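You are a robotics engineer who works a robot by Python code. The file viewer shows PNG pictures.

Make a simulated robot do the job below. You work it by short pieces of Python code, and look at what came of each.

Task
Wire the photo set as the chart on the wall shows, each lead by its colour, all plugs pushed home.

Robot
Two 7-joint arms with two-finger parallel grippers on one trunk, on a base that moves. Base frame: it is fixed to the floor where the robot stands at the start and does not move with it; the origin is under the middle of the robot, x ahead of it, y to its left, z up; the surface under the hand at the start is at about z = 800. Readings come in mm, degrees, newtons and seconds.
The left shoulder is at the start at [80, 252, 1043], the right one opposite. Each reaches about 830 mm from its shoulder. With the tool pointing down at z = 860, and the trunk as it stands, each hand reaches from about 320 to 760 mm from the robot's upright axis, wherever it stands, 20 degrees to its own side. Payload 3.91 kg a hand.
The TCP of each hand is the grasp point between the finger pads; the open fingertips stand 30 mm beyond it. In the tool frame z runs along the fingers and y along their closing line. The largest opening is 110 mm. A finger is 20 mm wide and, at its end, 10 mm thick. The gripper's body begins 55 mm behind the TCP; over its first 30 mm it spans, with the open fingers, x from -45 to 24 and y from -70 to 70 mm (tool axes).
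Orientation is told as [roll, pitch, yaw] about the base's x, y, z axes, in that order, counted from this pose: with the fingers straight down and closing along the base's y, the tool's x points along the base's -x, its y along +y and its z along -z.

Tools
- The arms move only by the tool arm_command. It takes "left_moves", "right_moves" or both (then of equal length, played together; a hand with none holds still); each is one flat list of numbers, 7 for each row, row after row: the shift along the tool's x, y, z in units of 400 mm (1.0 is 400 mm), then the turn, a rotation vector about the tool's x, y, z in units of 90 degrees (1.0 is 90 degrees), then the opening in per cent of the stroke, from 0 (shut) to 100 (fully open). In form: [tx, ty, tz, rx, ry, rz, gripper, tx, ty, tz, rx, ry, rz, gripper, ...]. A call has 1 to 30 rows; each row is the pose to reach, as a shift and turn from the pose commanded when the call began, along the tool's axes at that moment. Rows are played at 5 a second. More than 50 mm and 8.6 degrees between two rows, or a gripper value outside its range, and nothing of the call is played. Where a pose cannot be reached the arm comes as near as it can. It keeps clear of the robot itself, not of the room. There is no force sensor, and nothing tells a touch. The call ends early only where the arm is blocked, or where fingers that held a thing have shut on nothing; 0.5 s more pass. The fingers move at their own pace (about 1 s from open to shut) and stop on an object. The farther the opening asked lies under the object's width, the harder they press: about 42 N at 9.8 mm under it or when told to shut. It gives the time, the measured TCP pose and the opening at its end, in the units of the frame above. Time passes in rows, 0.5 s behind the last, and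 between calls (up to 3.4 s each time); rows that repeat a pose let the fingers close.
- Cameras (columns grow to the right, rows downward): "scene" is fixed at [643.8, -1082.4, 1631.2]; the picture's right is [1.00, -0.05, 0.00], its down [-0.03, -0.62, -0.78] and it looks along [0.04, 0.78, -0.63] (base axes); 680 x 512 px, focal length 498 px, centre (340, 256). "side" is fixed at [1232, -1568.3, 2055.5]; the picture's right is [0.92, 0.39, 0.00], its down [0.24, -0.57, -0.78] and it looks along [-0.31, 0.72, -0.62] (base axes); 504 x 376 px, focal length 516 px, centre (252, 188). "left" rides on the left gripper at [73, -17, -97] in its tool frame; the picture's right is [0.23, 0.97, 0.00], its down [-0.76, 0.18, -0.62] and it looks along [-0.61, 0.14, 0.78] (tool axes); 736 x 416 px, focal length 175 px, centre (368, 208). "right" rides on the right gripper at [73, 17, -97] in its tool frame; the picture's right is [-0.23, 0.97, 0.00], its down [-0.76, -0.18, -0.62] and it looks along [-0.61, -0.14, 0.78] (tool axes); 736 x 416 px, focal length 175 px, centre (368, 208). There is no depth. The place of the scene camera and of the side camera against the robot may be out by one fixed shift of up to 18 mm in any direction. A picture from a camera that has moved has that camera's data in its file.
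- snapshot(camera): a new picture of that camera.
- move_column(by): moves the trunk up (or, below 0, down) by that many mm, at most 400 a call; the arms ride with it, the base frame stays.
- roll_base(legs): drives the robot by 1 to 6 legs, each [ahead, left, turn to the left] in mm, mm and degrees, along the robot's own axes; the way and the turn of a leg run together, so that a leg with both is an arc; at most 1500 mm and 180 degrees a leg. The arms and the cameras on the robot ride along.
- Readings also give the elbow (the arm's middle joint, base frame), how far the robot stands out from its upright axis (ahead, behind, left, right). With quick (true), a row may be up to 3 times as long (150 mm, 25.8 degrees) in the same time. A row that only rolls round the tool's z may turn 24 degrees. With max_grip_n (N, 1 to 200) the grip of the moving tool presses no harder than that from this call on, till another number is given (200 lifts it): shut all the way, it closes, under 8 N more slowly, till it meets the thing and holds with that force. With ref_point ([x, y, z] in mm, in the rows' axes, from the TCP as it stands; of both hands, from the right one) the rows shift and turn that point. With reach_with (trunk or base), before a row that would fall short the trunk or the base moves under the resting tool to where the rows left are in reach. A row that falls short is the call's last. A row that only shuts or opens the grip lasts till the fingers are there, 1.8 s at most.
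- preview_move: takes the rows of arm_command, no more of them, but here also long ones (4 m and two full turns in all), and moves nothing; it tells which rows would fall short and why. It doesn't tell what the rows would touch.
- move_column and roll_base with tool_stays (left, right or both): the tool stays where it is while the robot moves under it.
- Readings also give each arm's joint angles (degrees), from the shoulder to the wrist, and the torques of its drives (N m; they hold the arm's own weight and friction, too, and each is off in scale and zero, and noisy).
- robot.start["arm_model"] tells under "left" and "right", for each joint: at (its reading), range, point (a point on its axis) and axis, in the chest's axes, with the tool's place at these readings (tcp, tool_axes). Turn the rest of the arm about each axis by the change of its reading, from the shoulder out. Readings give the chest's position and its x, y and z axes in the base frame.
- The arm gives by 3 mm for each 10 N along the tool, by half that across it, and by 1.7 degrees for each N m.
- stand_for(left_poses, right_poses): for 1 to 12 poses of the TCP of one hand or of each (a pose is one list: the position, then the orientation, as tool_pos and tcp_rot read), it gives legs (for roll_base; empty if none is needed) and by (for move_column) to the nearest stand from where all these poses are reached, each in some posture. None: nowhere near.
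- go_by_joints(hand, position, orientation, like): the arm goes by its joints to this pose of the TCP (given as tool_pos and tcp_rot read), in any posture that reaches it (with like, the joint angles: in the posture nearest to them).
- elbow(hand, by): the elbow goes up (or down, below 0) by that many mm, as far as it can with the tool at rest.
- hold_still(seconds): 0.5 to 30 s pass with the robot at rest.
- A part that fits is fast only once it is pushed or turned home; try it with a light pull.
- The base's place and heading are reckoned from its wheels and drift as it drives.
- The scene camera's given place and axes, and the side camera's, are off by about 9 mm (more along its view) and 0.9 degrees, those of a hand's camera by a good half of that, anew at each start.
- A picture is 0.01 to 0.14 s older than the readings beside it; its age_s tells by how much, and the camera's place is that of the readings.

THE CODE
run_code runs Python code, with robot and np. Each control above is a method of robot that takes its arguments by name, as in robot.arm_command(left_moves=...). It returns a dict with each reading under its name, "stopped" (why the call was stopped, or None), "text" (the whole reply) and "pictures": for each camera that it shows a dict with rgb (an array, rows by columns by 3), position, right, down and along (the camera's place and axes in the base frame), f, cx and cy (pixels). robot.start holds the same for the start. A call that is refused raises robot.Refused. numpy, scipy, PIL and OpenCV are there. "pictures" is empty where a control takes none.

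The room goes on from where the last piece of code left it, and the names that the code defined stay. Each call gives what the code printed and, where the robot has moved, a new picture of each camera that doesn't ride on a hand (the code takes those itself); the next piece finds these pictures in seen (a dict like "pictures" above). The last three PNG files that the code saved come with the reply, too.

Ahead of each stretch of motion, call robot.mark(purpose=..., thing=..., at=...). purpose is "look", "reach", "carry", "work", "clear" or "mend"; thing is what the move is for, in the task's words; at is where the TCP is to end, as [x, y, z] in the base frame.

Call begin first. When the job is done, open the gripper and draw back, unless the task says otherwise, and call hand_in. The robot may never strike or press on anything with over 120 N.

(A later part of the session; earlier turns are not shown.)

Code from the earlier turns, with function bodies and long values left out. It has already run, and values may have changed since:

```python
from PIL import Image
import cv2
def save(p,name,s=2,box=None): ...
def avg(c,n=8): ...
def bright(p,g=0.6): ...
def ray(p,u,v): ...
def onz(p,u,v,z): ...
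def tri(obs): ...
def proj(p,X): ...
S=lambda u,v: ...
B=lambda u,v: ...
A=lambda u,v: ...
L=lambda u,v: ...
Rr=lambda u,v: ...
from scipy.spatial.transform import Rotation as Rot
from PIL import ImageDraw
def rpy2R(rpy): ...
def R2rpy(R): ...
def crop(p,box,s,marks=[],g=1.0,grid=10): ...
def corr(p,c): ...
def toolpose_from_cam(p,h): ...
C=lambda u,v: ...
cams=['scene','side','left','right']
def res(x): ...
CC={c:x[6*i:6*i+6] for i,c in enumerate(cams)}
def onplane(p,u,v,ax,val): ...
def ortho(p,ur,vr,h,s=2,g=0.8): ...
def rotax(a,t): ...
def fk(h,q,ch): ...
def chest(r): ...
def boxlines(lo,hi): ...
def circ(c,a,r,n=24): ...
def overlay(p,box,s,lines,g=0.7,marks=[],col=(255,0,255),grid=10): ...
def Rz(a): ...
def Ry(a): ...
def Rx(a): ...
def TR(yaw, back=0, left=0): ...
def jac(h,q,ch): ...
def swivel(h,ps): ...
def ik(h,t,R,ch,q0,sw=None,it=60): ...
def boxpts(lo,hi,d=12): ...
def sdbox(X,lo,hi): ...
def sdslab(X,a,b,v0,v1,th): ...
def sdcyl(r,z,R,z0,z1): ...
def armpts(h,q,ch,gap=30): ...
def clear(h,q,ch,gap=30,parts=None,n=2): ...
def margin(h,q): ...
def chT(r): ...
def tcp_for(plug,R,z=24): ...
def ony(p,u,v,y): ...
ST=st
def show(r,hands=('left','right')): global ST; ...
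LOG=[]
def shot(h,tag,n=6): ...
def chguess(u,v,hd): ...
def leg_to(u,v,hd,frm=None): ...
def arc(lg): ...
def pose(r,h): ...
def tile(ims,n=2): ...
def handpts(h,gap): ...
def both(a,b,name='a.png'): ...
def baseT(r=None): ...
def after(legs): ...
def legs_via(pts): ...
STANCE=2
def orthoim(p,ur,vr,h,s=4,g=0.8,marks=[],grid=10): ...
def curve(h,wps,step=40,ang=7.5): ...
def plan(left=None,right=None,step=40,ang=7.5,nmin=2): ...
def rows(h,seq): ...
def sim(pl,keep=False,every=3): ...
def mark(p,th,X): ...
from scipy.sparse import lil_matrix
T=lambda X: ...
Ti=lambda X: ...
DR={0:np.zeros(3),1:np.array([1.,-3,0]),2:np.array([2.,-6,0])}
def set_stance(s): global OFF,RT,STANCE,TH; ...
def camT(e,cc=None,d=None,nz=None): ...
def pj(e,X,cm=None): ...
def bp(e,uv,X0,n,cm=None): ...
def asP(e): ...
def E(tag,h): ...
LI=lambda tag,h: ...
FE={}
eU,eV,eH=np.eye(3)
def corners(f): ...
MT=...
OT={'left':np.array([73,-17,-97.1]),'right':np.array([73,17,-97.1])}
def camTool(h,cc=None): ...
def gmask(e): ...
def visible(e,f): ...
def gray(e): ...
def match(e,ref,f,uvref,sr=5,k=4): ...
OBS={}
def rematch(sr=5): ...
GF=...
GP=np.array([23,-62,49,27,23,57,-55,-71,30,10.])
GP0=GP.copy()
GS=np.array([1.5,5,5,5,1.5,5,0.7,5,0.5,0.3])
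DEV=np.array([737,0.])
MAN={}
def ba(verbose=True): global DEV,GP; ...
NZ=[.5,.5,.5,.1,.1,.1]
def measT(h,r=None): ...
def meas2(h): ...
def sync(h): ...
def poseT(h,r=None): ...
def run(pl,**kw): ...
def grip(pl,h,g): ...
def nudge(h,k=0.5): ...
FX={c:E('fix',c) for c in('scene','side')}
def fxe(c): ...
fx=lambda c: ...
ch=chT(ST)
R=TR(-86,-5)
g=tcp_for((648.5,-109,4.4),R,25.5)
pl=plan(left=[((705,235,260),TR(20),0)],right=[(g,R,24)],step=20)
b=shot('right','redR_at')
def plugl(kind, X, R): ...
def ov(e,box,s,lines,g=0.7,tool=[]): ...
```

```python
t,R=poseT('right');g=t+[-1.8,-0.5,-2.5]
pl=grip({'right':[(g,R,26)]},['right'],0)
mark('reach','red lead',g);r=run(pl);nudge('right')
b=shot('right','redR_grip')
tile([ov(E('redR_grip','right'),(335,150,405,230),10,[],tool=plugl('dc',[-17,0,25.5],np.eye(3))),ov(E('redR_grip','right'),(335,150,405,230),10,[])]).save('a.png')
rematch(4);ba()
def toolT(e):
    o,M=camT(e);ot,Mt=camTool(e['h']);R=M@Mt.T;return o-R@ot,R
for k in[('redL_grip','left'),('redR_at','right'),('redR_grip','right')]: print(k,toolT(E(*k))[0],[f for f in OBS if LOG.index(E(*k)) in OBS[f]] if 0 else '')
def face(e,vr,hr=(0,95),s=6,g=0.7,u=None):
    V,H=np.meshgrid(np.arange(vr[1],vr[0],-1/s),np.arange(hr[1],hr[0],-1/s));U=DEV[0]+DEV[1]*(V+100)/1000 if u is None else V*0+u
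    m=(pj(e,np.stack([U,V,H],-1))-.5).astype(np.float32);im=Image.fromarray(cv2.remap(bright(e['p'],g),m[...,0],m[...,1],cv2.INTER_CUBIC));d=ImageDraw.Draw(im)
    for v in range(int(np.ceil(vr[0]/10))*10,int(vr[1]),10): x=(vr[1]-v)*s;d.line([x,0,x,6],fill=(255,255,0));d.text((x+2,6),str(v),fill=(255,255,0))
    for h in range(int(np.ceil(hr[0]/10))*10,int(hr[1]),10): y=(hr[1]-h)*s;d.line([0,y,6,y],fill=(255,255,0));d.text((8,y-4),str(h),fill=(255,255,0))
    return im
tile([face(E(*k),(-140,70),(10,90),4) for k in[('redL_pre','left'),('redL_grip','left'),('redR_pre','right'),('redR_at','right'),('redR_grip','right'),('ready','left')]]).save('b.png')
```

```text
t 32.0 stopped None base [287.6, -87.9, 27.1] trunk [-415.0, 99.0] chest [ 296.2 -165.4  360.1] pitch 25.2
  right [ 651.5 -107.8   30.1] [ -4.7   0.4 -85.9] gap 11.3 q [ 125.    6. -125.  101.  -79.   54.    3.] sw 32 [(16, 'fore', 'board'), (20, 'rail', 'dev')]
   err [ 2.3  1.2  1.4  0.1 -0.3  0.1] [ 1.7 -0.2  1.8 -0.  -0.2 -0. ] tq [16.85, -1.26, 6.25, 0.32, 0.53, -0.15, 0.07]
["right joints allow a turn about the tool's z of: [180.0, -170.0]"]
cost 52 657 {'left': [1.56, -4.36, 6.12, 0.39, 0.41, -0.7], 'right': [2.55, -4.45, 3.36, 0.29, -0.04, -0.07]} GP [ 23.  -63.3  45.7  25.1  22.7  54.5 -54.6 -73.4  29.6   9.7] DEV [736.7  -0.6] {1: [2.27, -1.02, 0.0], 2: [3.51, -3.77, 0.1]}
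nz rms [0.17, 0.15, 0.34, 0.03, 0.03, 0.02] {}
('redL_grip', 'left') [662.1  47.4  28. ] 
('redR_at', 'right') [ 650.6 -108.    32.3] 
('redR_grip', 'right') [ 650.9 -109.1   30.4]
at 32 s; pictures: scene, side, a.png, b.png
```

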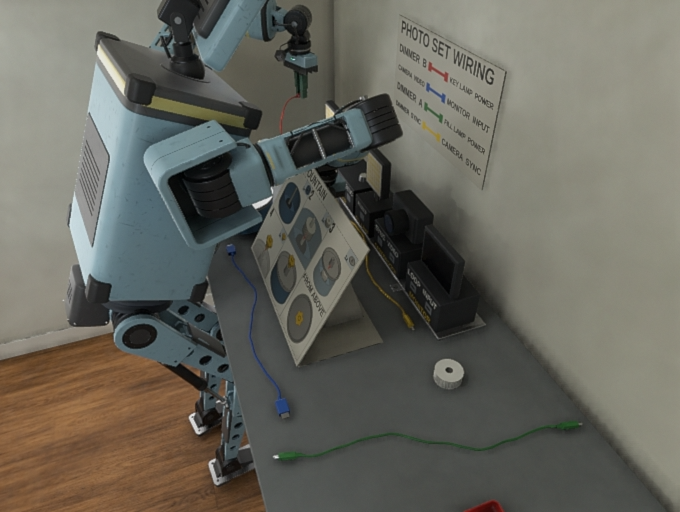

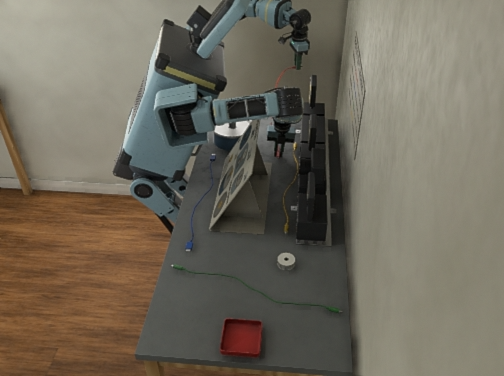

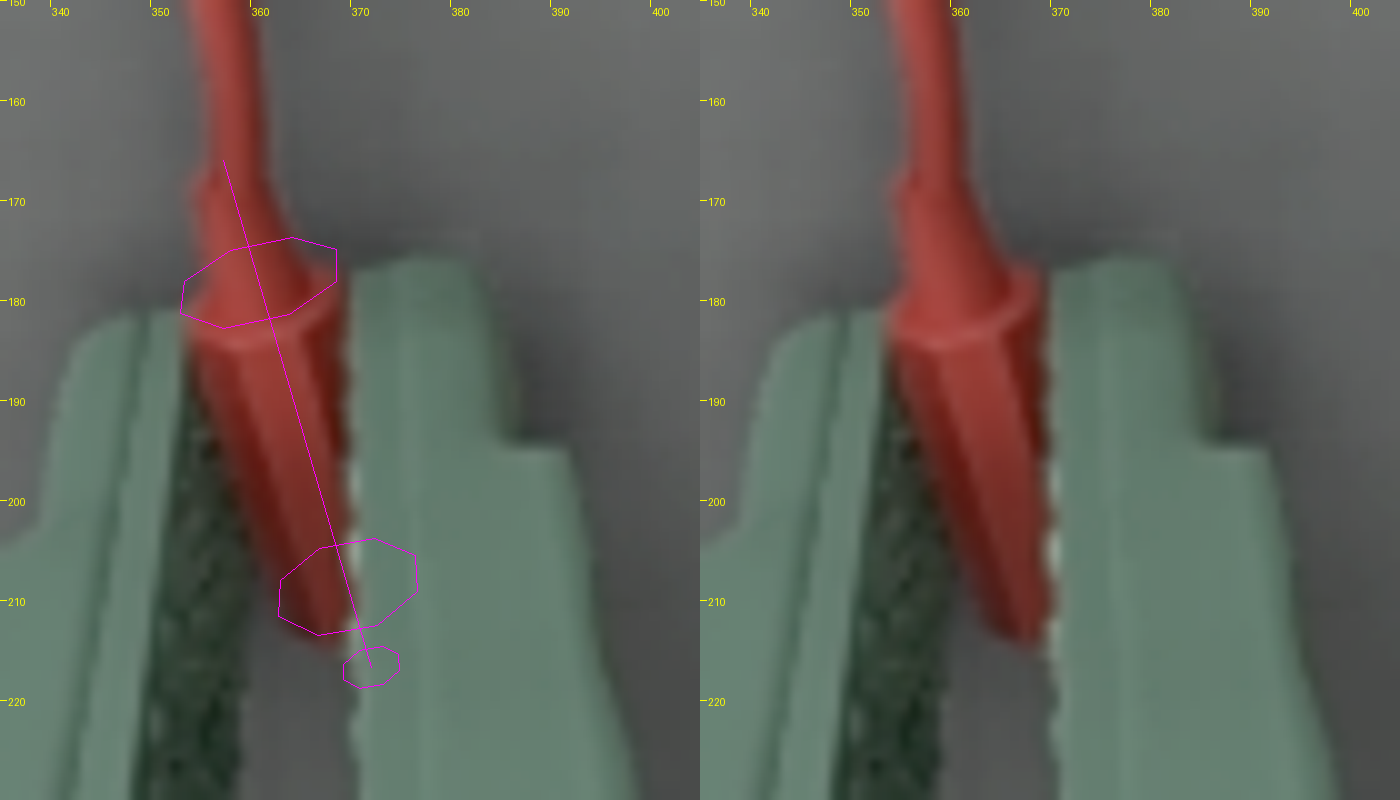

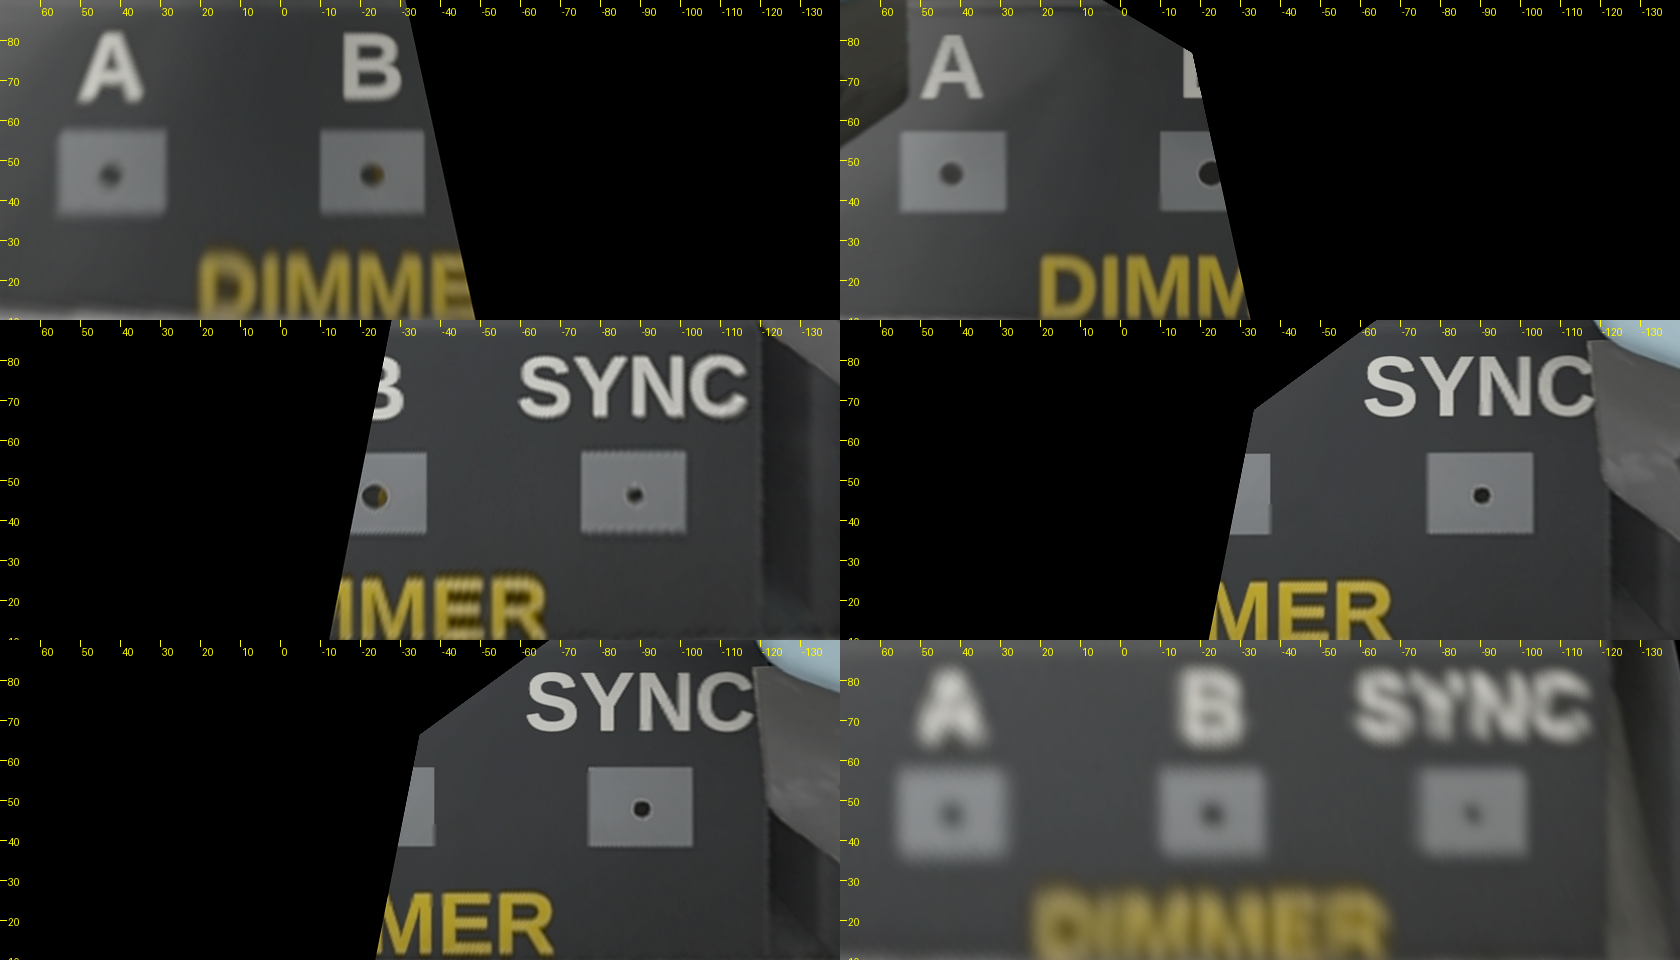

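```python
print(OBS['DS'].keys(),OBS['DS_l'].keys(),[(i,e['tag'],visible(e,FE['DS'])) for i,e in enumerate(LOG)][-4:])
SK={'KEY':142.,'A':42.4,'B':-23.,'DS':-88.5,'FILL':-189.,'CS':-306.,'VID':-378.,'LOOP':-491.,'INP':-563.}
SG=np.array([47.2,13,10.1,0.]) # centre height, half width, half height, plate offset in u
def skc(k,sg=None,v=None,dev=None):
    sg=SG if sg is None else sg;v=SK[k] if v is None else v;dev=DEV if dev is None else dev;a=sg[1]
    return np.array([[dev[0]+dev[1]*(v+100)/1000+sg[3],v+i*a,sg[0]+j*sg[2]] for i,j in[(-1,-1),(1,-1),(1,1),(-1,1)]])
def sample(e,X):
    m=(pj(e,X)-.5).astype(np.float32);return cv2.remap(gray(e),m[...,0],m[...,1],cv2.INTER_LINEAR)
def plate(e,k,sr=4.,minres=0.42):
    Cn=skc(k);c=Cn.mean(0);f=dict(X=c,e=(eV,eH),hs=(SG[1]+2,SG[2]+2),pl='dev')
    if visible(e,f)<minres: return None
    for it in range(2):
        lines=[]
        for i in range(4):
            a,b=Cn[i],Cn[(i+1)%4];d=(b-a)/np.linalg.norm(b-a);n=np.cross(d,eU);n*=np.sign(n@(a-Cn.mean(0)));s=np.arange(-sr,sr+.01,0.1);pp=[]
            for t0,t1 in((0.15,0.5),(0.5,0.85)):
                t=np.linspace(t0,t1,14);X=a+(b-a)*t[:,None,None]+n*s[None,:,None];pr=sample(e,X).mean(0)
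                hi,lo=pr[:12].mean(),pr[-12:].mean()
                if hi-lo<12: return None
                pp.append(a+(b-a)*t.mean()+n*(s[0]+0.1*(np.clip((pr-lo)/(hi-lo),0,1).sum()-0.5)))
            lines.append(np.cross(np.r_[pp[0][1:],1],np.r_[pp[1][1:],1]))
        Cn=np.array([np.r_[c[0],(lambda x:x[:2]/x[2])(np.cross(lines[i-1],lines[i]))] for i in range(4)])
    return Cn
PL={}
def plates(start=0):
    for i,e in list(enumerate(LOG))[start:]:
        for k in SK:
            Cn=plate(e,k);PL.pop((i,k),None)
            if Cn is not None:
                d=Cn-skc(k);ok=np.abs(d-d.mean(0)).max()<1.0
                print(i,e['tag'],e['h'],k,Cn.mean(0)[1:].round(2).tolist(),'size',((Cn[1]+Cn[2]-Cn[0]-Cn[3])[1]/2).round(2),((Cn[2]+Cn[3]-Cn[0]-Cn[1])[2]/2).round(2),ok)
                if ok: PL[(i,k)]=pj(e,Cn)
plates()
```

```text
dict_keys([16, 4, 2]) dict_keys([16, 4, 2]) [(15, 'drag', 0), (16, 'redR_pre', np.float64(0.8679751784479319)), (17, 'redR_at', 0), (18, 'redR_grip', 0)]
4 ready left B [-23.02, 47.03] size 25.84 20.98 True
4 ready left DS [-88.22, 47.23] size 26.12 20.92 True
10 redL_pre left A [42.04, 47.11] size 26.61 20.65 True
16 redR_pre right DS [-88.23, 47.19] size 26.09 20.16 True
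17 redR_at right DS [-89.96, 46.85] size 26.34 20.16 True
at 32 s; pictures: none, as the robot has not moved
```

```python
POLY={'left':[(131,278),(185,226),(222,230),(222,241),(505,277),(552,345),(595,416),(28,416)],'right':[(125,416),(177,336),(220,272),(240,268),(250,274),(492,241),(500,232),(528,229),(570,285),(566,302),(660,416)]}
def gmask(e):
    if 'mask2' in e: return e['mask2']
    m=np.zeros(e['p']['rgb'].shape[:2],np.uint8)
    if e['h'] in MT:
        g=e['st'][e['h']+'_finger_gap']/2;cm=camTool(e['h'])
        bs=[((-10,g,5),(10,g+10,30)),((-10,-g-10,5),(10,-g,30)),((-10.5,g,-55),(10.5,g+15,7)),((-10.5,-g-15,-55),(10.5,-g,7))]
        if g<11.9: bs.append(((-25,-g,19),(25,g,31)))
        for lo,hi in bs: cv2.fillConvexPoly(m,cv2.convexHull(pj(e,boxpts(lo,hi,200),cm).astype(np.int32)),1)
        cv2.fillPoly(m,[np.int32(POLY[e['h']])],1)
    e['mask2']=m;return m
def ba(verbose=True):
    global GP,DEV,SG
    ks=[k for k in FE if OBS.get(k)];ss=[s for s in DR if s];n=len(LOG);mk=list(MAN);sk=list(SK)
    x0=np.r_[np.concatenate([CC[c] for c in cams]),GP,DEV,SG,[SK[k] for k in sk],np.concatenate([DR[s] for s in ss]),np.concatenate([e.get('nz',np.zeros(6)) for e in LOG]),np.concatenate([FE[k]['X'] for k in ks]+[MAN[k]['X'] for k in mk])]
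    iD=49;iN=iD+3*len(ss);iF=iN+6*n;allobs=[OBS[k] for k in ks]+[MAN[k]['obs'] for k in mk]
    per=[([j for j,o in enumerate(allobs) if i in o],np.array([o[i] for o in allobs if i in o])) for i in range(n)]
    for e in LOG:
        if 'nz0' not in e:
            e['nz0']=np.zeros(6)
            if e['h'] in MT and e['tag']!='start':
                t,R=pose(e['st'],e['h']);p=e['p'];M=np.stack([p['right'],p['down'],p['along']],1)
                e['nz0']=0.5*np.r_[M.T@(t+R@OT[e['h']]-p['position']),np.degrees(Rot.from_matrix(M.T@R@MT[e['h']]).as_rotvec())]
    def res(x,sp=None):
        r=[];dep=[]
        def add(v,d):
            v=np.atleast_1d(v).ravel();r.append(v)
            if sp is not None: dep.extend([d]*len(v))
        cc={c:x[6*i:6*i+6] for i,c in enumerate(cams)};g=x[24:34];dr={0:np.zeros(3),**{s:x[iD+3*i:iD+3*i+3] for i,s in enumerate(ss)}};X=x[iF:].reshape(-1,3)
        for i,c in enumerate(cams):
            ic=list(range(6*i,6*i+6));add(np.r_[cc[c][:3]/(15 if i<2 else 5),cc[c][3:]/(0.8 if i<2 else .5)],ic)
            if c in GF:
                cm=camTool(c,cc[c]);e=E('start',c);G=GF[c];d=ic+list(range(24,34))
                add((pj(e,[[g[0],y,g[1]] for y in(-g[2],-g[3],g[3],g[2])],cm)-G['s'])/0.3,d)
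                add((pj(e,[[g[4],y,z] for y in(-g[5],g[5]) for z in g[6:8]],cm)-G['c'])/0.8,d)
                add((pj(e,[[a*g[9],y,g[8]] for (a,y),_ in G['f']],cm)-[b for _,b in G['f']])/0.5,d)
        add((g-GP0)/GS,list(range(24,34)))
        add((x[36:40]-[47,13,10,0])/[3,.2,.2,.5],[36,37,38,39])
        for j,k in enumerate(sk): add((x[40+j]-SK[k])/20,[40+j])
        for i,s in enumerate(ss): add(dr[s]/[25,25,1.5],list(range(iD+3*i,iD+3*i+3)))
        for i,e in enumerate(LOG):
            nz=x[iN+6*i:iN+6*i+6];inz=list(range(iN+6*i,iN+6*i+6));add((nz-e['nz0'])/np.array(NZ),inz)
            js,uv=per[i];cm=camT(e,cc[e['h']],dr[e['stance']],nz);d=None
            if sp is not None: ci=cams.index(e['h']);d=inz+list(range(6*ci,6*ci+6))+([iD+3*ss.index(e['stance'])+a for a in range(3)] if e['stance'] else [])
            if js:
                rr=(pj(e,X[js],cm)-uv)/0.25
                if sp is None: add(rr,None)
                else:
                    for j,a in zip(js,rr): add(a,d+[iF+3*j+b for b in range(3)])
            for j,k in enumerate(sk):
                if (i,k) in PL: add(np.nan_to_num(pj(e,skc(k,x[36:40],x[40+j],x[34:36]),cm)-PL[(i,k)])/0.3,d and d+list(range(34,40))+[40+j])
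        for j,k in enumerate(ks):
            d=[iF+3*j+b for b in range(3)];add((X[j]-FE[k]['X'])/20,d)
            if FE[k]['pl']=='dev': add((X[j,0]-x[34]-x[35]*(X[j,1]+100)/1000)/0.3,d+[34,35])
        if sp is not None: return dep
        return np.concatenate(r)
    dep=res(x0,1);Sp=lil_matrix((len(dep),len(x0)),dtype=int)
    for i,d in enumerate(dep): Sp[i,d]=1
    from scipy.optimize._numdiff import approx_derivative,group_columns
    gr=group_columns(Sp.tocsc());x=x0.copy()
    for it in range(8):
        r=res(x);J=approx_derivative(res,x,method='2-point',abs_step=1e-4,sparsity=(Sp,gr),f0=r).toarray();w=1/(1+(r/2.5)**2)
        Hs=J.T@(J*w[:,None])+1e-6*np.eye(len(x));dx=-np.linalg.solve(Hs,J.T@(w*r));x=x+dx
        if np.abs(dx).max()<0.01: break
    for i,c in enumerate(cams): CC[c]=x[6*i:6*i+6]
    GP=x[24:34];DEV=x[34:36];SG=x[36:40]
    for j,k in enumerate(sk): SK[k]=x[40+j]
    for i,q in enumerate(ss): DR[q]=x[iD+3*i:iD+3*i+3]
    for i,e in enumerate(LOG): e['nz']=x[iN+6*i:iN+6*i+6]
    X=x[iF:].reshape(-1,3)
    for j,k in enumerate(ks): FE[k]['X']=X[j]
    for j,k in enumerate(mk): MAN[k]['X']=X[len(ks)+j]
    set_stance(STANCE)
    if verbose:
        print('cost',round((w*r*r).sum()),len(r),{c:CC[c].round(2).tolist() for c in MT},'DEV',DEV,'SG',SG,'drift',DR[STANCE].round(2).tolist(),{k:round(float(v),1) for k,v in SK.items()})
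        for i in range(max(0,n-2),n):
            e=LOG[i];print(' ',e['tag'],e['h'],'nz',(e['nz']-e['nz0']).round(2).tolist(),{k:np.round(o[i]-pj(e,FE[k]['X']),1).tolist() for k,o in OBS.items() if i in o},[k for k in SK if (i,k) in PL])
NZ=[.5,.5,.5,.08,.08,.08]
# smaller patches along the name and label rows, and at plate corners
for j,v in enumerate([170,145,118,10,-12,-35,-55,-165,-190,-213,-290,-315,-340,-365,-392,-500,-528,-555]): FE['m%d'%j]=dict(X=np.array([736.7,v,18.]),e=(eV,eH),hs=(13,10),pl='dev')
for k in('KEY','DS','FILL','CS','VID','LOOP','INP'):
    for s_ in(-1,1): FE[k+'_l%+d'%s_]=dict(X=np.array([736.7,SK[k]+s_*20,73.5]),e=(eV,eH),hs=(12,10),pl='dev')
rematch(4);plates();ba();rematch(3);plates();ba()
```

```text
4 ready left B [-23.02, 47.03] size 25.84 20.98 True
4 ready left DS [-88.22, 47.23] size 26.12 20.92 True
10 redL_pre left A [42.04, 47.11] size 26.61 20.65 True
16 redR_pre right DS [-88.23, 47.19] size 26.09 20.16 True
17 redR_at right DS [-89.96, 46.85] size 26.34 20.16 True
18 redR_grip right DS [-90.01, 48.42] size 25.94 19.79 True
cost 123 828 {'left': [1.65, -4.5, 5.88, 0.4, 0.4, -0.7], 'right': [2.42, -4.64, 3.13, 0.25, -0.0, -0.06]} DEV [736.5  -1.6] SG [47.7 13.1 10.1  0. ] drift [3.01, -2.75, 0.03] {'KEY': 142.0, 'A': 42.1, 'B': -22.9, 'DS': -88.0, 'FILL': -189.0, 'CS': -306.0, 'VID': -378.0, 'LOOP': -491.0, 'INP': -563.0}
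  redR_at right nz [0.04, -0.2, -0.26, 0.03, -0.0, 0.01] {'DS': [0.1, 0.1], 'DS_l': [-0.1, -0.1], 'm6': [-0.1, -0.1], 'DS_l+1': [0.0, 0.0]} ['DS']
  redR_grip right nz [-0.46, -0.42, -0.11, 0.01, -0.02, -0.02] {'DS': [-0.0, -0.0], 'DS_l': [0.1, 0.1], 'm6': [0.1, 0.1]} ['DS']
4 ready left B [-22.87, 47.61] size 25.83 20.98 True
4 ready left DS [-87.99, 47.73] size 26.15 20.91 True
10 redL_pre left A [42.11, 47.59] size 26.48 20.58 True
16 redR_pre right DS [-88.0, 47.65] size 26.28 20.24 True
17 redR_at right DS [-88.05, 47.71] size 26.24 20.03 True
18 redR_grip right DS [-88.02, 47.66] size 26.18 19.94 True
cost 120 846 {'left': [1.64, -4.49, 5.88, 0.4, 0.41, -0.7], 'right': [2.44, -4.61, 3.12, 0.26, -0.01, -0.06]} DEV [736.5  -1.2] SG [47.7 13.1 10.  -0. ] drift [2.99, -2.79, 0.05] {'KEY': 142.0, 'A': 42.0, 'B': -22.9, 'DS': -88.0, 'FILL': -189.0, 'CS': -306.0, 'VID': -378.0, 'LOOP': -491.0, 'INP': -563.0}
  redR_at right nz [0.09, -0.27, -0.13, 0.02, -0.0, 0.0] {'DS': [0.0, 0.0], 'DS_l': [0.0, -0.0], 'm6': [-0.1, -0.1], 'DS_l+1': [-0.0, 0.0]} ['DS']
  redR_grip right nz [-0.57, -0.41, -0.21, 0.01, -0.03, -0.03] {'DS': [0.0, 0.0], 'DS_l': [-0.0, -0.0], 'm6': [0.0, 0.0]} ['DS']
at 32 s; pictures: none, as the robot has not moved
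```

```python
gl=(705,142,71.3);gr=(702,-23,73)
pl=plan(left=[((700,200,160),TR(5),0),(gl,TR(0),0)],right=[((655,-100,65),TR(-75,-3),0),((680,-45,78),TR(-20),0),(gr,TR(0),0)],step=25);sim(pl,True)
```

```text
left 2 [701.6 223.1 217.3] [ 139.   53. -112.  100.  -77.   85. -132.] m 30 sw 12 [(51, 'fing', 'lampK'), (57, 'rail', 'lampK')]
left 5 [700.  203.7 168.2] [ 131.   53. -110.  103.  -82.   81. -135.] m 34 sw 12 [(21, 'box', 'lampK'), (37, 'rail', 'lampK')]
left 8 [700.9 179.1 121.9] [ 124.   50. -109.  104.  -87.   77. -134.] m 37 sw 12 [(20, 'box', 'lampK'), (25, 'fing', 'dev')]
left 11 [704.2 147.7  78.3] [ 118.   46. -108.  103.  -92.   74. -132.] m 38 sw 12 [(18, 'box', 'lampK'), (22, 'fing', 'dev')]
left 12 [705.  142.   71.3] [ 117.   45. -108.  103.  -92.   73. -132.] m 38 sw 12 [(17, 'box', 'lampK'), (21, 'fing', 'dev')]
right 2 [658.  -94.4  68.4] [ 129.    5. -122.  101.  -77.   57.  -14.] m 24 sw 32 [(25, 'fore', 'board'), (31, 'rail', 'dev')]
right 5 [666.3 -73.5  75.4] [ 129.    2. -121.   97.  -76.   59.  -37.] m 25 sw 32 [(30, 'fore', 'board'), (37, 'rail', 'dev')]
right 8 [676.7 -50.5  77.9] [ 129.   -1. -120.   92.  -75.   60.  -60.] m 21 sw 32 [(38, 'fore', 'board'), (41, 'fing', 'dev')]
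right 11 [697.4 -27.   74.3] [ 127.   -5. -120.   83.  -73.   61.  -86.] m 18 sw 32 [(27, 'fing', 'dev'), (38, 'box', 'dev')]
right 12 [702. -23.  73.] [ 126.   -5. -120.   81.  -72.   62.  -91.] m 17 sw 32 [(24, 'fing', 'dev'), (37, 'box', 'dev')]
every row is in reach
at 32 s; pictures: scene, side
```

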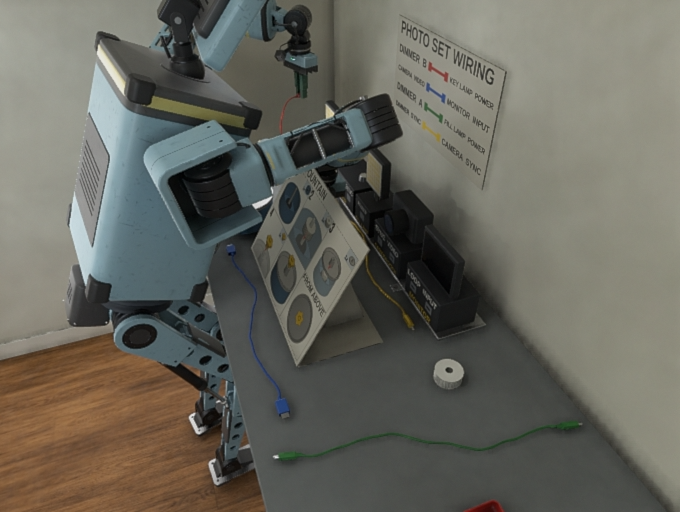

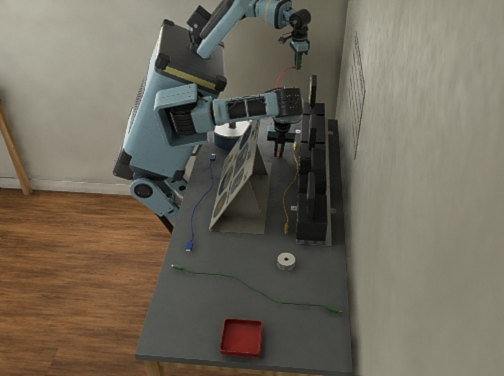

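```python
mark('carry','red lead',gl);r=run(pl)
a=shot('left','red_pre');b=shot('right','red_pre');both(a,b)
def update(n=2,sr=4):
    rematch(sr);plates(len(LOG)-n);ba(False);rematch(3);plates(len(LOG)-n);ba()
    for e in LOG[-n:]: t,R=toolT(e);print(e['h'],'tool',t,R2rpy(R),'cmd',poseT(e['h'])[0])
update()
tile([face(E('red_pre','left'),(-60,190),(10,90),6),face(E('red_pre','right'),(-60,190),(10,90),6)],1).save('b.png')
```

```text
t 35.2 stopped None base [287.5, -87.9, 27.1] trunk [-415.0, 99.0] chest [ 295.6 -164.4  358.7] pitch 25.3
  left [706.4 142.2  70.7] [ 0.2 -0.1 -0.2] gap 11.4 q [ 125.   42. -119.  102.  -87.   67. -132.] sw 21 [(16, 'box', 'lampK'), (20, 'fing', 'dev')]
  right [701.7 -23.7  71.1] [-0.2 -0.3 -0.3] gap 11.3 q [ 122.   -3. -114.   81.  -79.   67.  -89.] sw 24 [(24, 'fing', 'dev'), (35, 'box', 'dev')]
   err [ 1.4  0.2 -0.6  0.2 -0.1 -0.2] [-0.1 -0.7 -1.6  0.1 -0.1 -0.2] tq [14.31, -1.78, 8.63, -1.73, -0.08, 0.24, 0.01]
   err [-0.3 -0.7 -1.9 -0.2 -0.3 -0.3] [-1.8 -1.3 -0.7 -0.3 -0.2 -0.2] tq [19.16, 0.6, 7.18, -1.35, -0.04, -0.07, 0.01]
["left joints allow a turn about the tool's z of: [40.0, -310.0]", "right joints allow a turn about the tool's z of: [210.0, -80.0]"]
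19 red_pre left A [41.04, 45.38] size 26.85 20.82 True
19 red_pre left B [-24.58, 45.31] size 26.35 20.66 True
20 red_pre right A [41.18, 48.13] size 26.37 20.28 True
20 red_pre right FILL [-187.88, 49.11] size 26.31 20.05 True
19 red_pre left A [42.0, 47.77] size 26.56 20.58 True
19 red_pre left B [-22.98, 47.7] size 26.14 20.4 True
20 red_pre right A [41.92, 47.71] size 26.28 20.24 True
20 red_pre right FILL [-187.84, 47.71] size 26.56 20.14 True
cost 132 917 {'left': [1.63, -4.51, 5.78, 0.38, 0.38, -0.7], 'right': [2.49, -4.6, 3.0, 0.27, -0.01, -0.05]} DEV [736.7  -1.1] SG [47.7 13.1 10.1 -0. ] drift [2.94, -2.73, -0.06] {'KEY': 142.0, 'A': 42.0, 'B': -22.9, 'DS': -88.1, 'FILL': -187.8, 'CS': -306.0, 'VID': -378.0, 'LOOP': -491.0, 'INP': -563.0}
  red_pre left nz [-0.38, 0.44, -0.02, -0.04, -0.05, -0.07] {'A': [-0.0, 0.1], 'B': [0.1, 0.1], 'B_l': [0.0, -0.1], 'n2': [-0.0, -0.1], 'm3': [0.0, -0.1], 'm4': [0.0, -0.2]} ['A', 'B']
  red_pre right nz [0.35, -0.6, -0.24, 0.03, 0.02, 0.02] {'A': [-0.0, 0.1], 'FILL': [-0.1, 0.0], 'CS': [0.0, 0.0], 'CS_l': [0.0, 0.0], 'VID': [-0.0, -0.0], 'VID_l': [0.0, 0.0], 'bc1': [0.0, -0.0], 'm2': [0.0, -0.2], 'm7': [0.0, 0.0], 'KEY_l-1': [-0.0, 0.0], 'FILL_l-1': [0.0, -0.0], 'CS_l-1': [-0.0, 0.0], 'CS_l+1': [0.0, 0.0], 'VID_l-1': [0.0, -0.0], 'VID_l+1': [0.0, 0.0]} ['A', 'FILL']
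left tool [706.5 141.4  70.5] [ 0.1 -0.1 -0.3] cmd [705.4 142.1  71.3]
right tool [700.5 -23.4  71.4] [-0.2 -0.2 -0.4] cmd [702.1 -22.9  73. ]
at 35 s; pictures: scene, side, a.png, b.png
```

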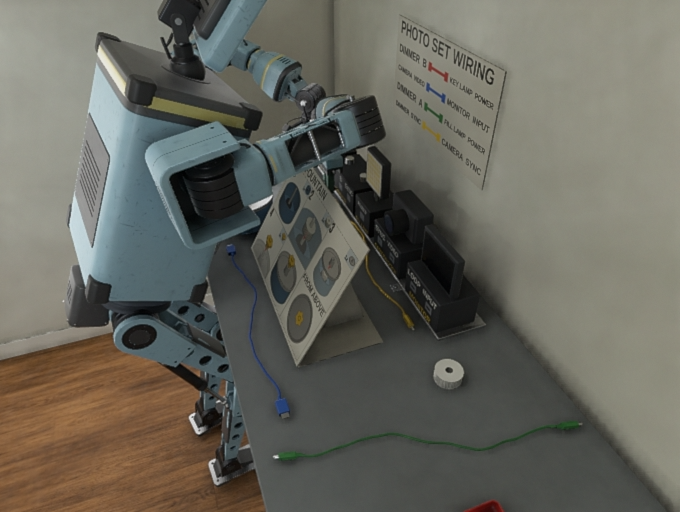

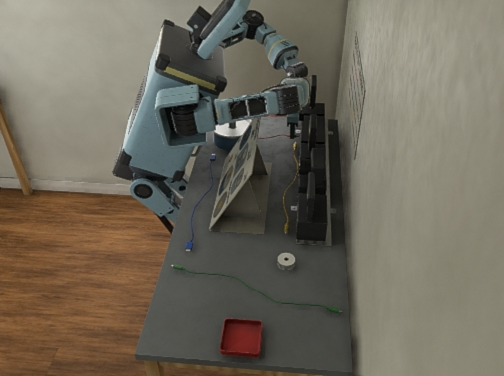

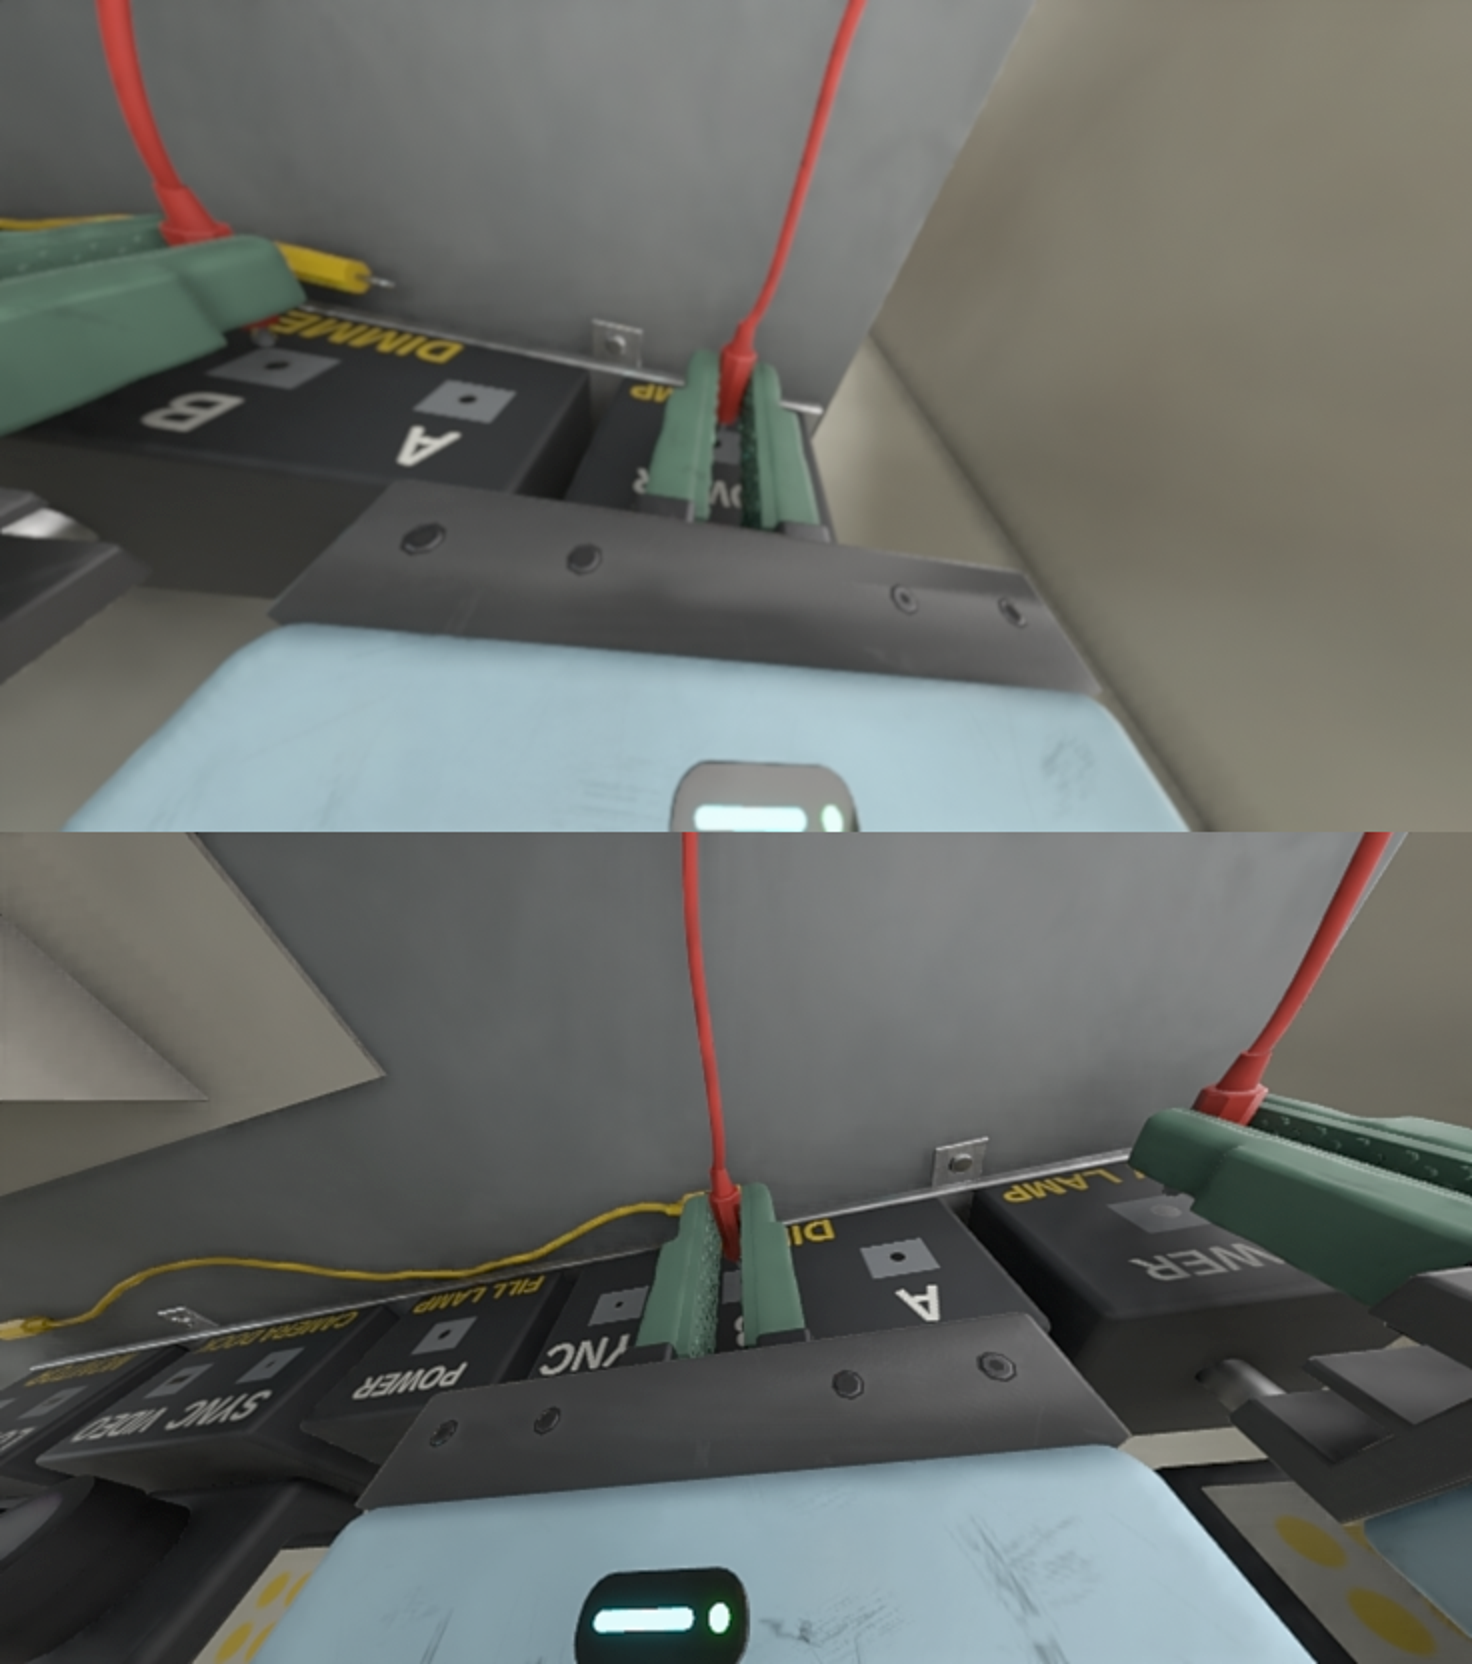

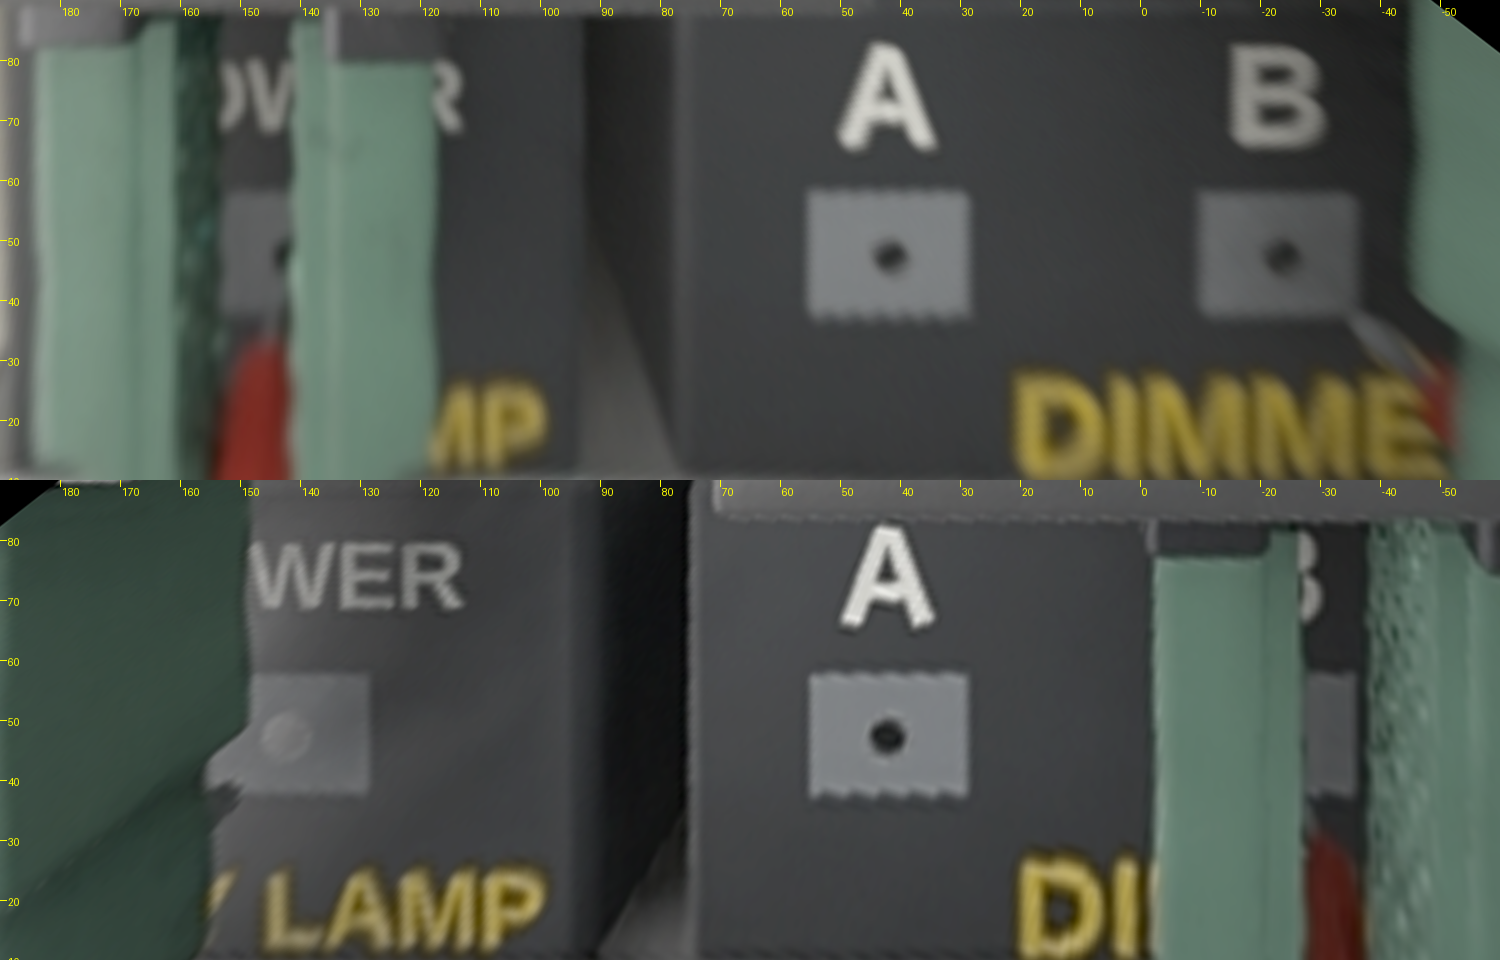

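```python
SK['KEY']=141.7
PD={'dc':(12,29,8.5,2.6),'jack':(13,30,14,1.75)}
def plugl(kind,X,R):
    L_=[]
    if kind=='hdmi':
        for lo,hi in[((0,-HW/2,-HT/2),(HL,HW/2,HT/2)),((-HP,-7,-2.3),(0,7,2.3))]: L_+=boxlines(lo,hi)
    else:
        w,bl,pl_,pr=PD[kind];t=np.radians(np.arange(9)*45+22.5);o=np.c_[0*t,np.cos(t),np.sin(t)]
        L_=[o*w/2/0.924,o*w/2/0.924+[bl,0,0],o*pr-[pl_,0,0],o*3+[bl+10,0,0]]
    return [l@R.T+X for l in L_]
def view(tag,h,kind,X,pitch=0,s=9):
    o='left' if h=='right' else 'right';e=E(tag,h);eo=E(tag,o);t,R=toolT(e);ls=plugl(kind,np.array(X),Ry(pitch));g=e['st'][h+'_finger_gap']/2
    fl=[np.array([[10,sg*g,5],[10,sg*g,30],[10,sg*(g+10),30],[-10,sg*(g+10),30],[-10,sg*(g+10),5]]) for sg in(-1,1)]
    c=pj(eo,t+R@(np.array(X)+[12,0,0])).astype(int);bx=(c[0]-45,c[1]-45,c[0]+45,c[1]+45)
    return [ov(e,(330,145,400,235),s,[],tool=ls),ov(eo,bx,s,[l@R.T+t for l in ls+fl],0.55)]
tile(view('red_pre','right','dc',[-18.2,0,25.5])+view('red_pre','left','dc',[-14.3,0,23.5])).save('a.png')
```

```text
at 35 s; pictures: a.png
```

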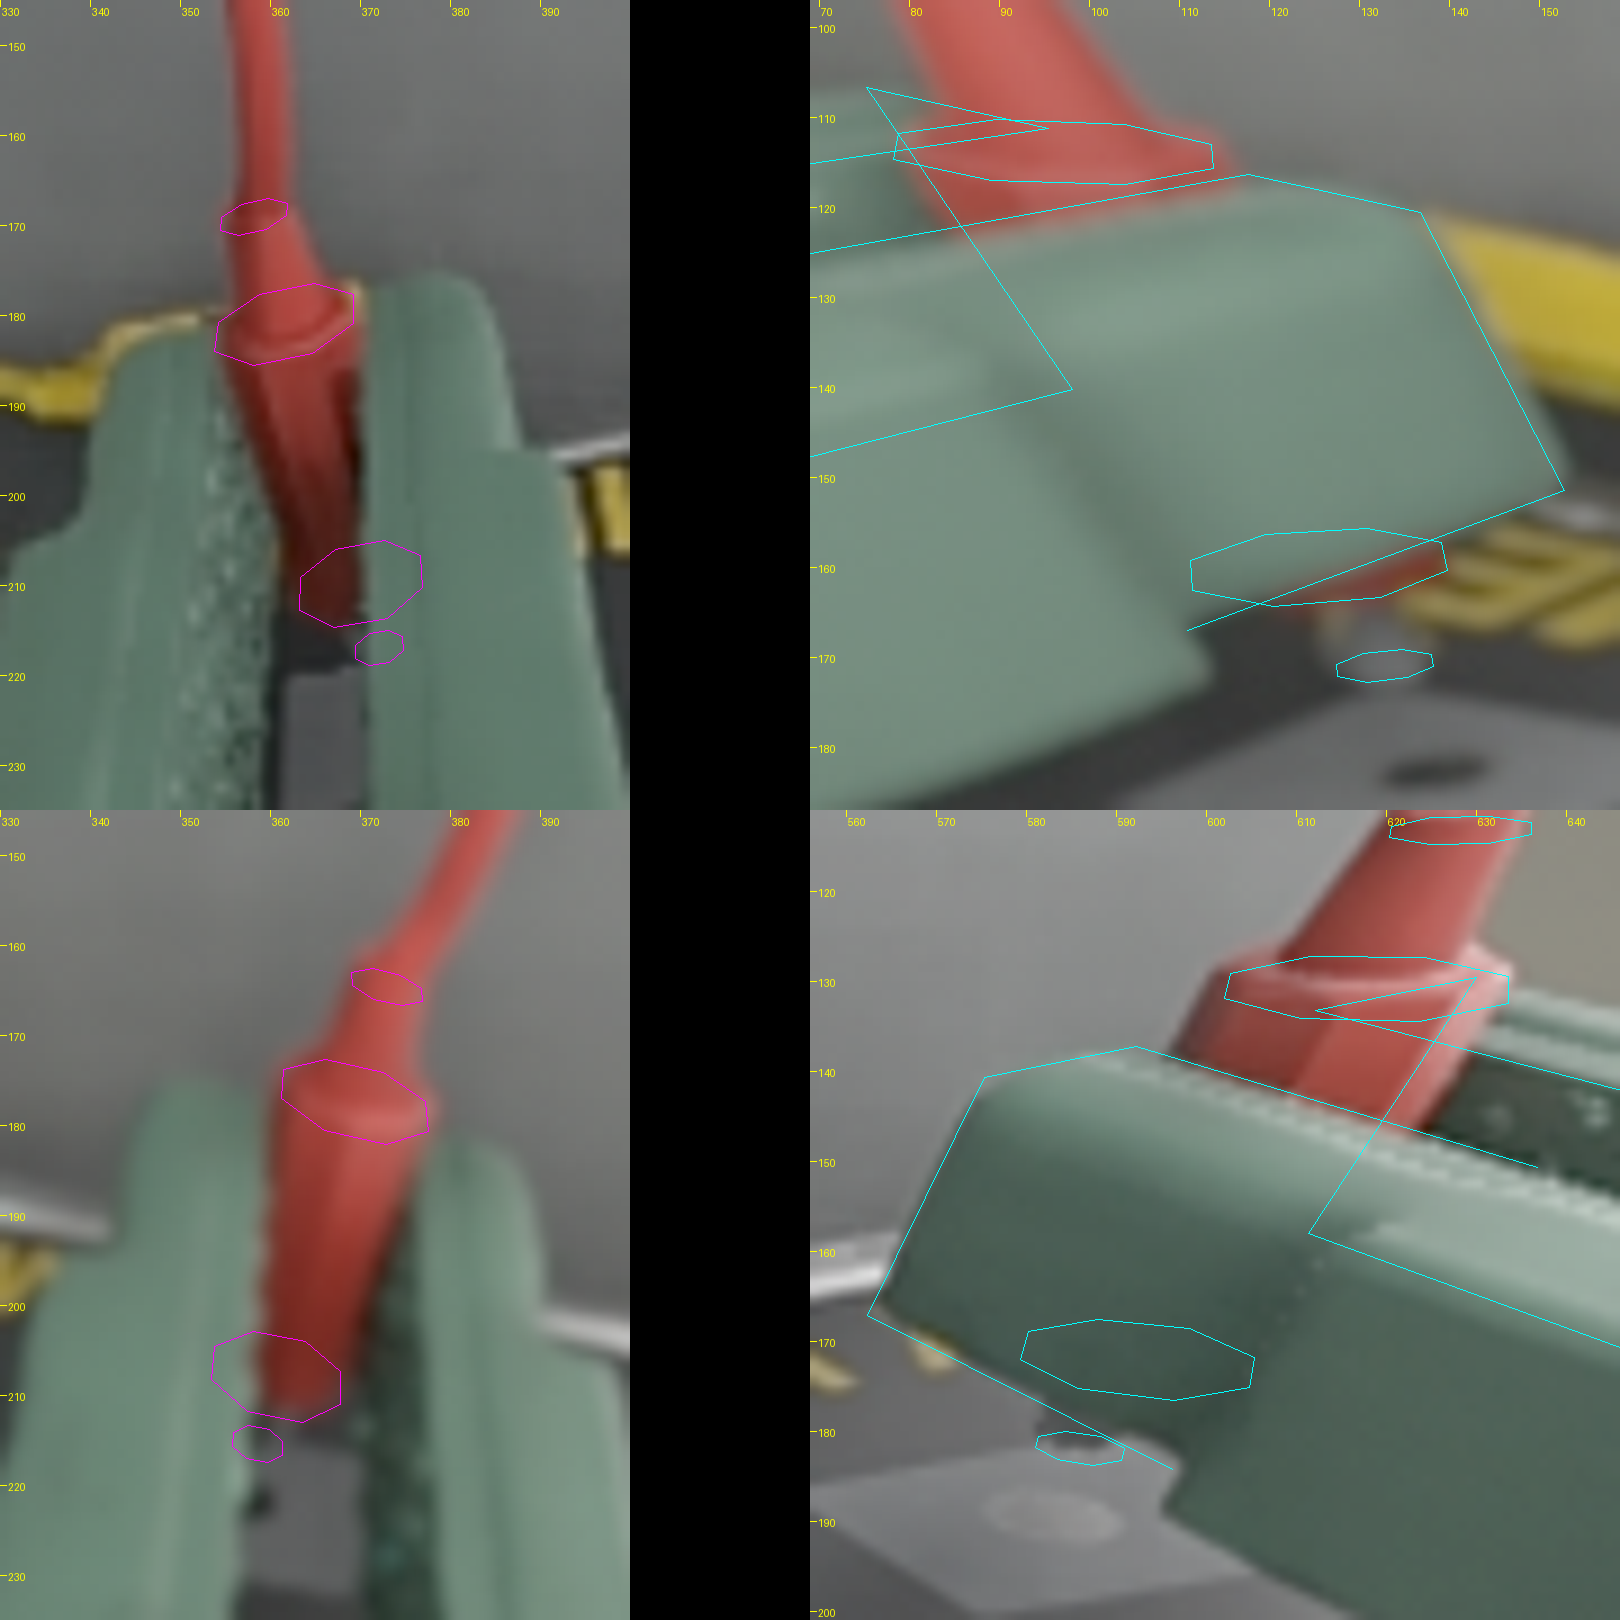

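```python
def triT(obs):
    x,e=tri([(asP(E(t,h)),u,v) for t,h,u,v in obs]);return T(x),e
print(triT([('red_pre','right',600.5,328),('drag','left',260,90),('up','left',384.5,242.5)]))
print(triT([('drag','left',210.5,100),('s2','left',205.5,160),('s1','left',181.5,199)]))
for k in[('redL_grip','left'),('redR_grip','right')]: print(k,toolT(E(*k))[0])
PD['dc']=(12,29.8,8.5,2.7)
tile(view('red_pre','right','dc',[-18.2,0,25.3])+view('red_pre','left','dc',[-13.3,0,24.2])).save('a.png')
crop(E('red_pre','right')['p'],(540,230,736,416),7,g=0.6).save('b.png')
```

```text
(array([764.3,  96.8, 127.7]), array([1.4, 0.6, 0.8]))
(array([767.3,  96.1, 216. ]), array([0.2, 0.8, 0.7]))
('redL_grip', 'left') [661.9  47.9  28.6]
('redR_grip', 'right') [ 650.1 -106.7   30.2]
at 35 s; pictures: a.png, b.png
```

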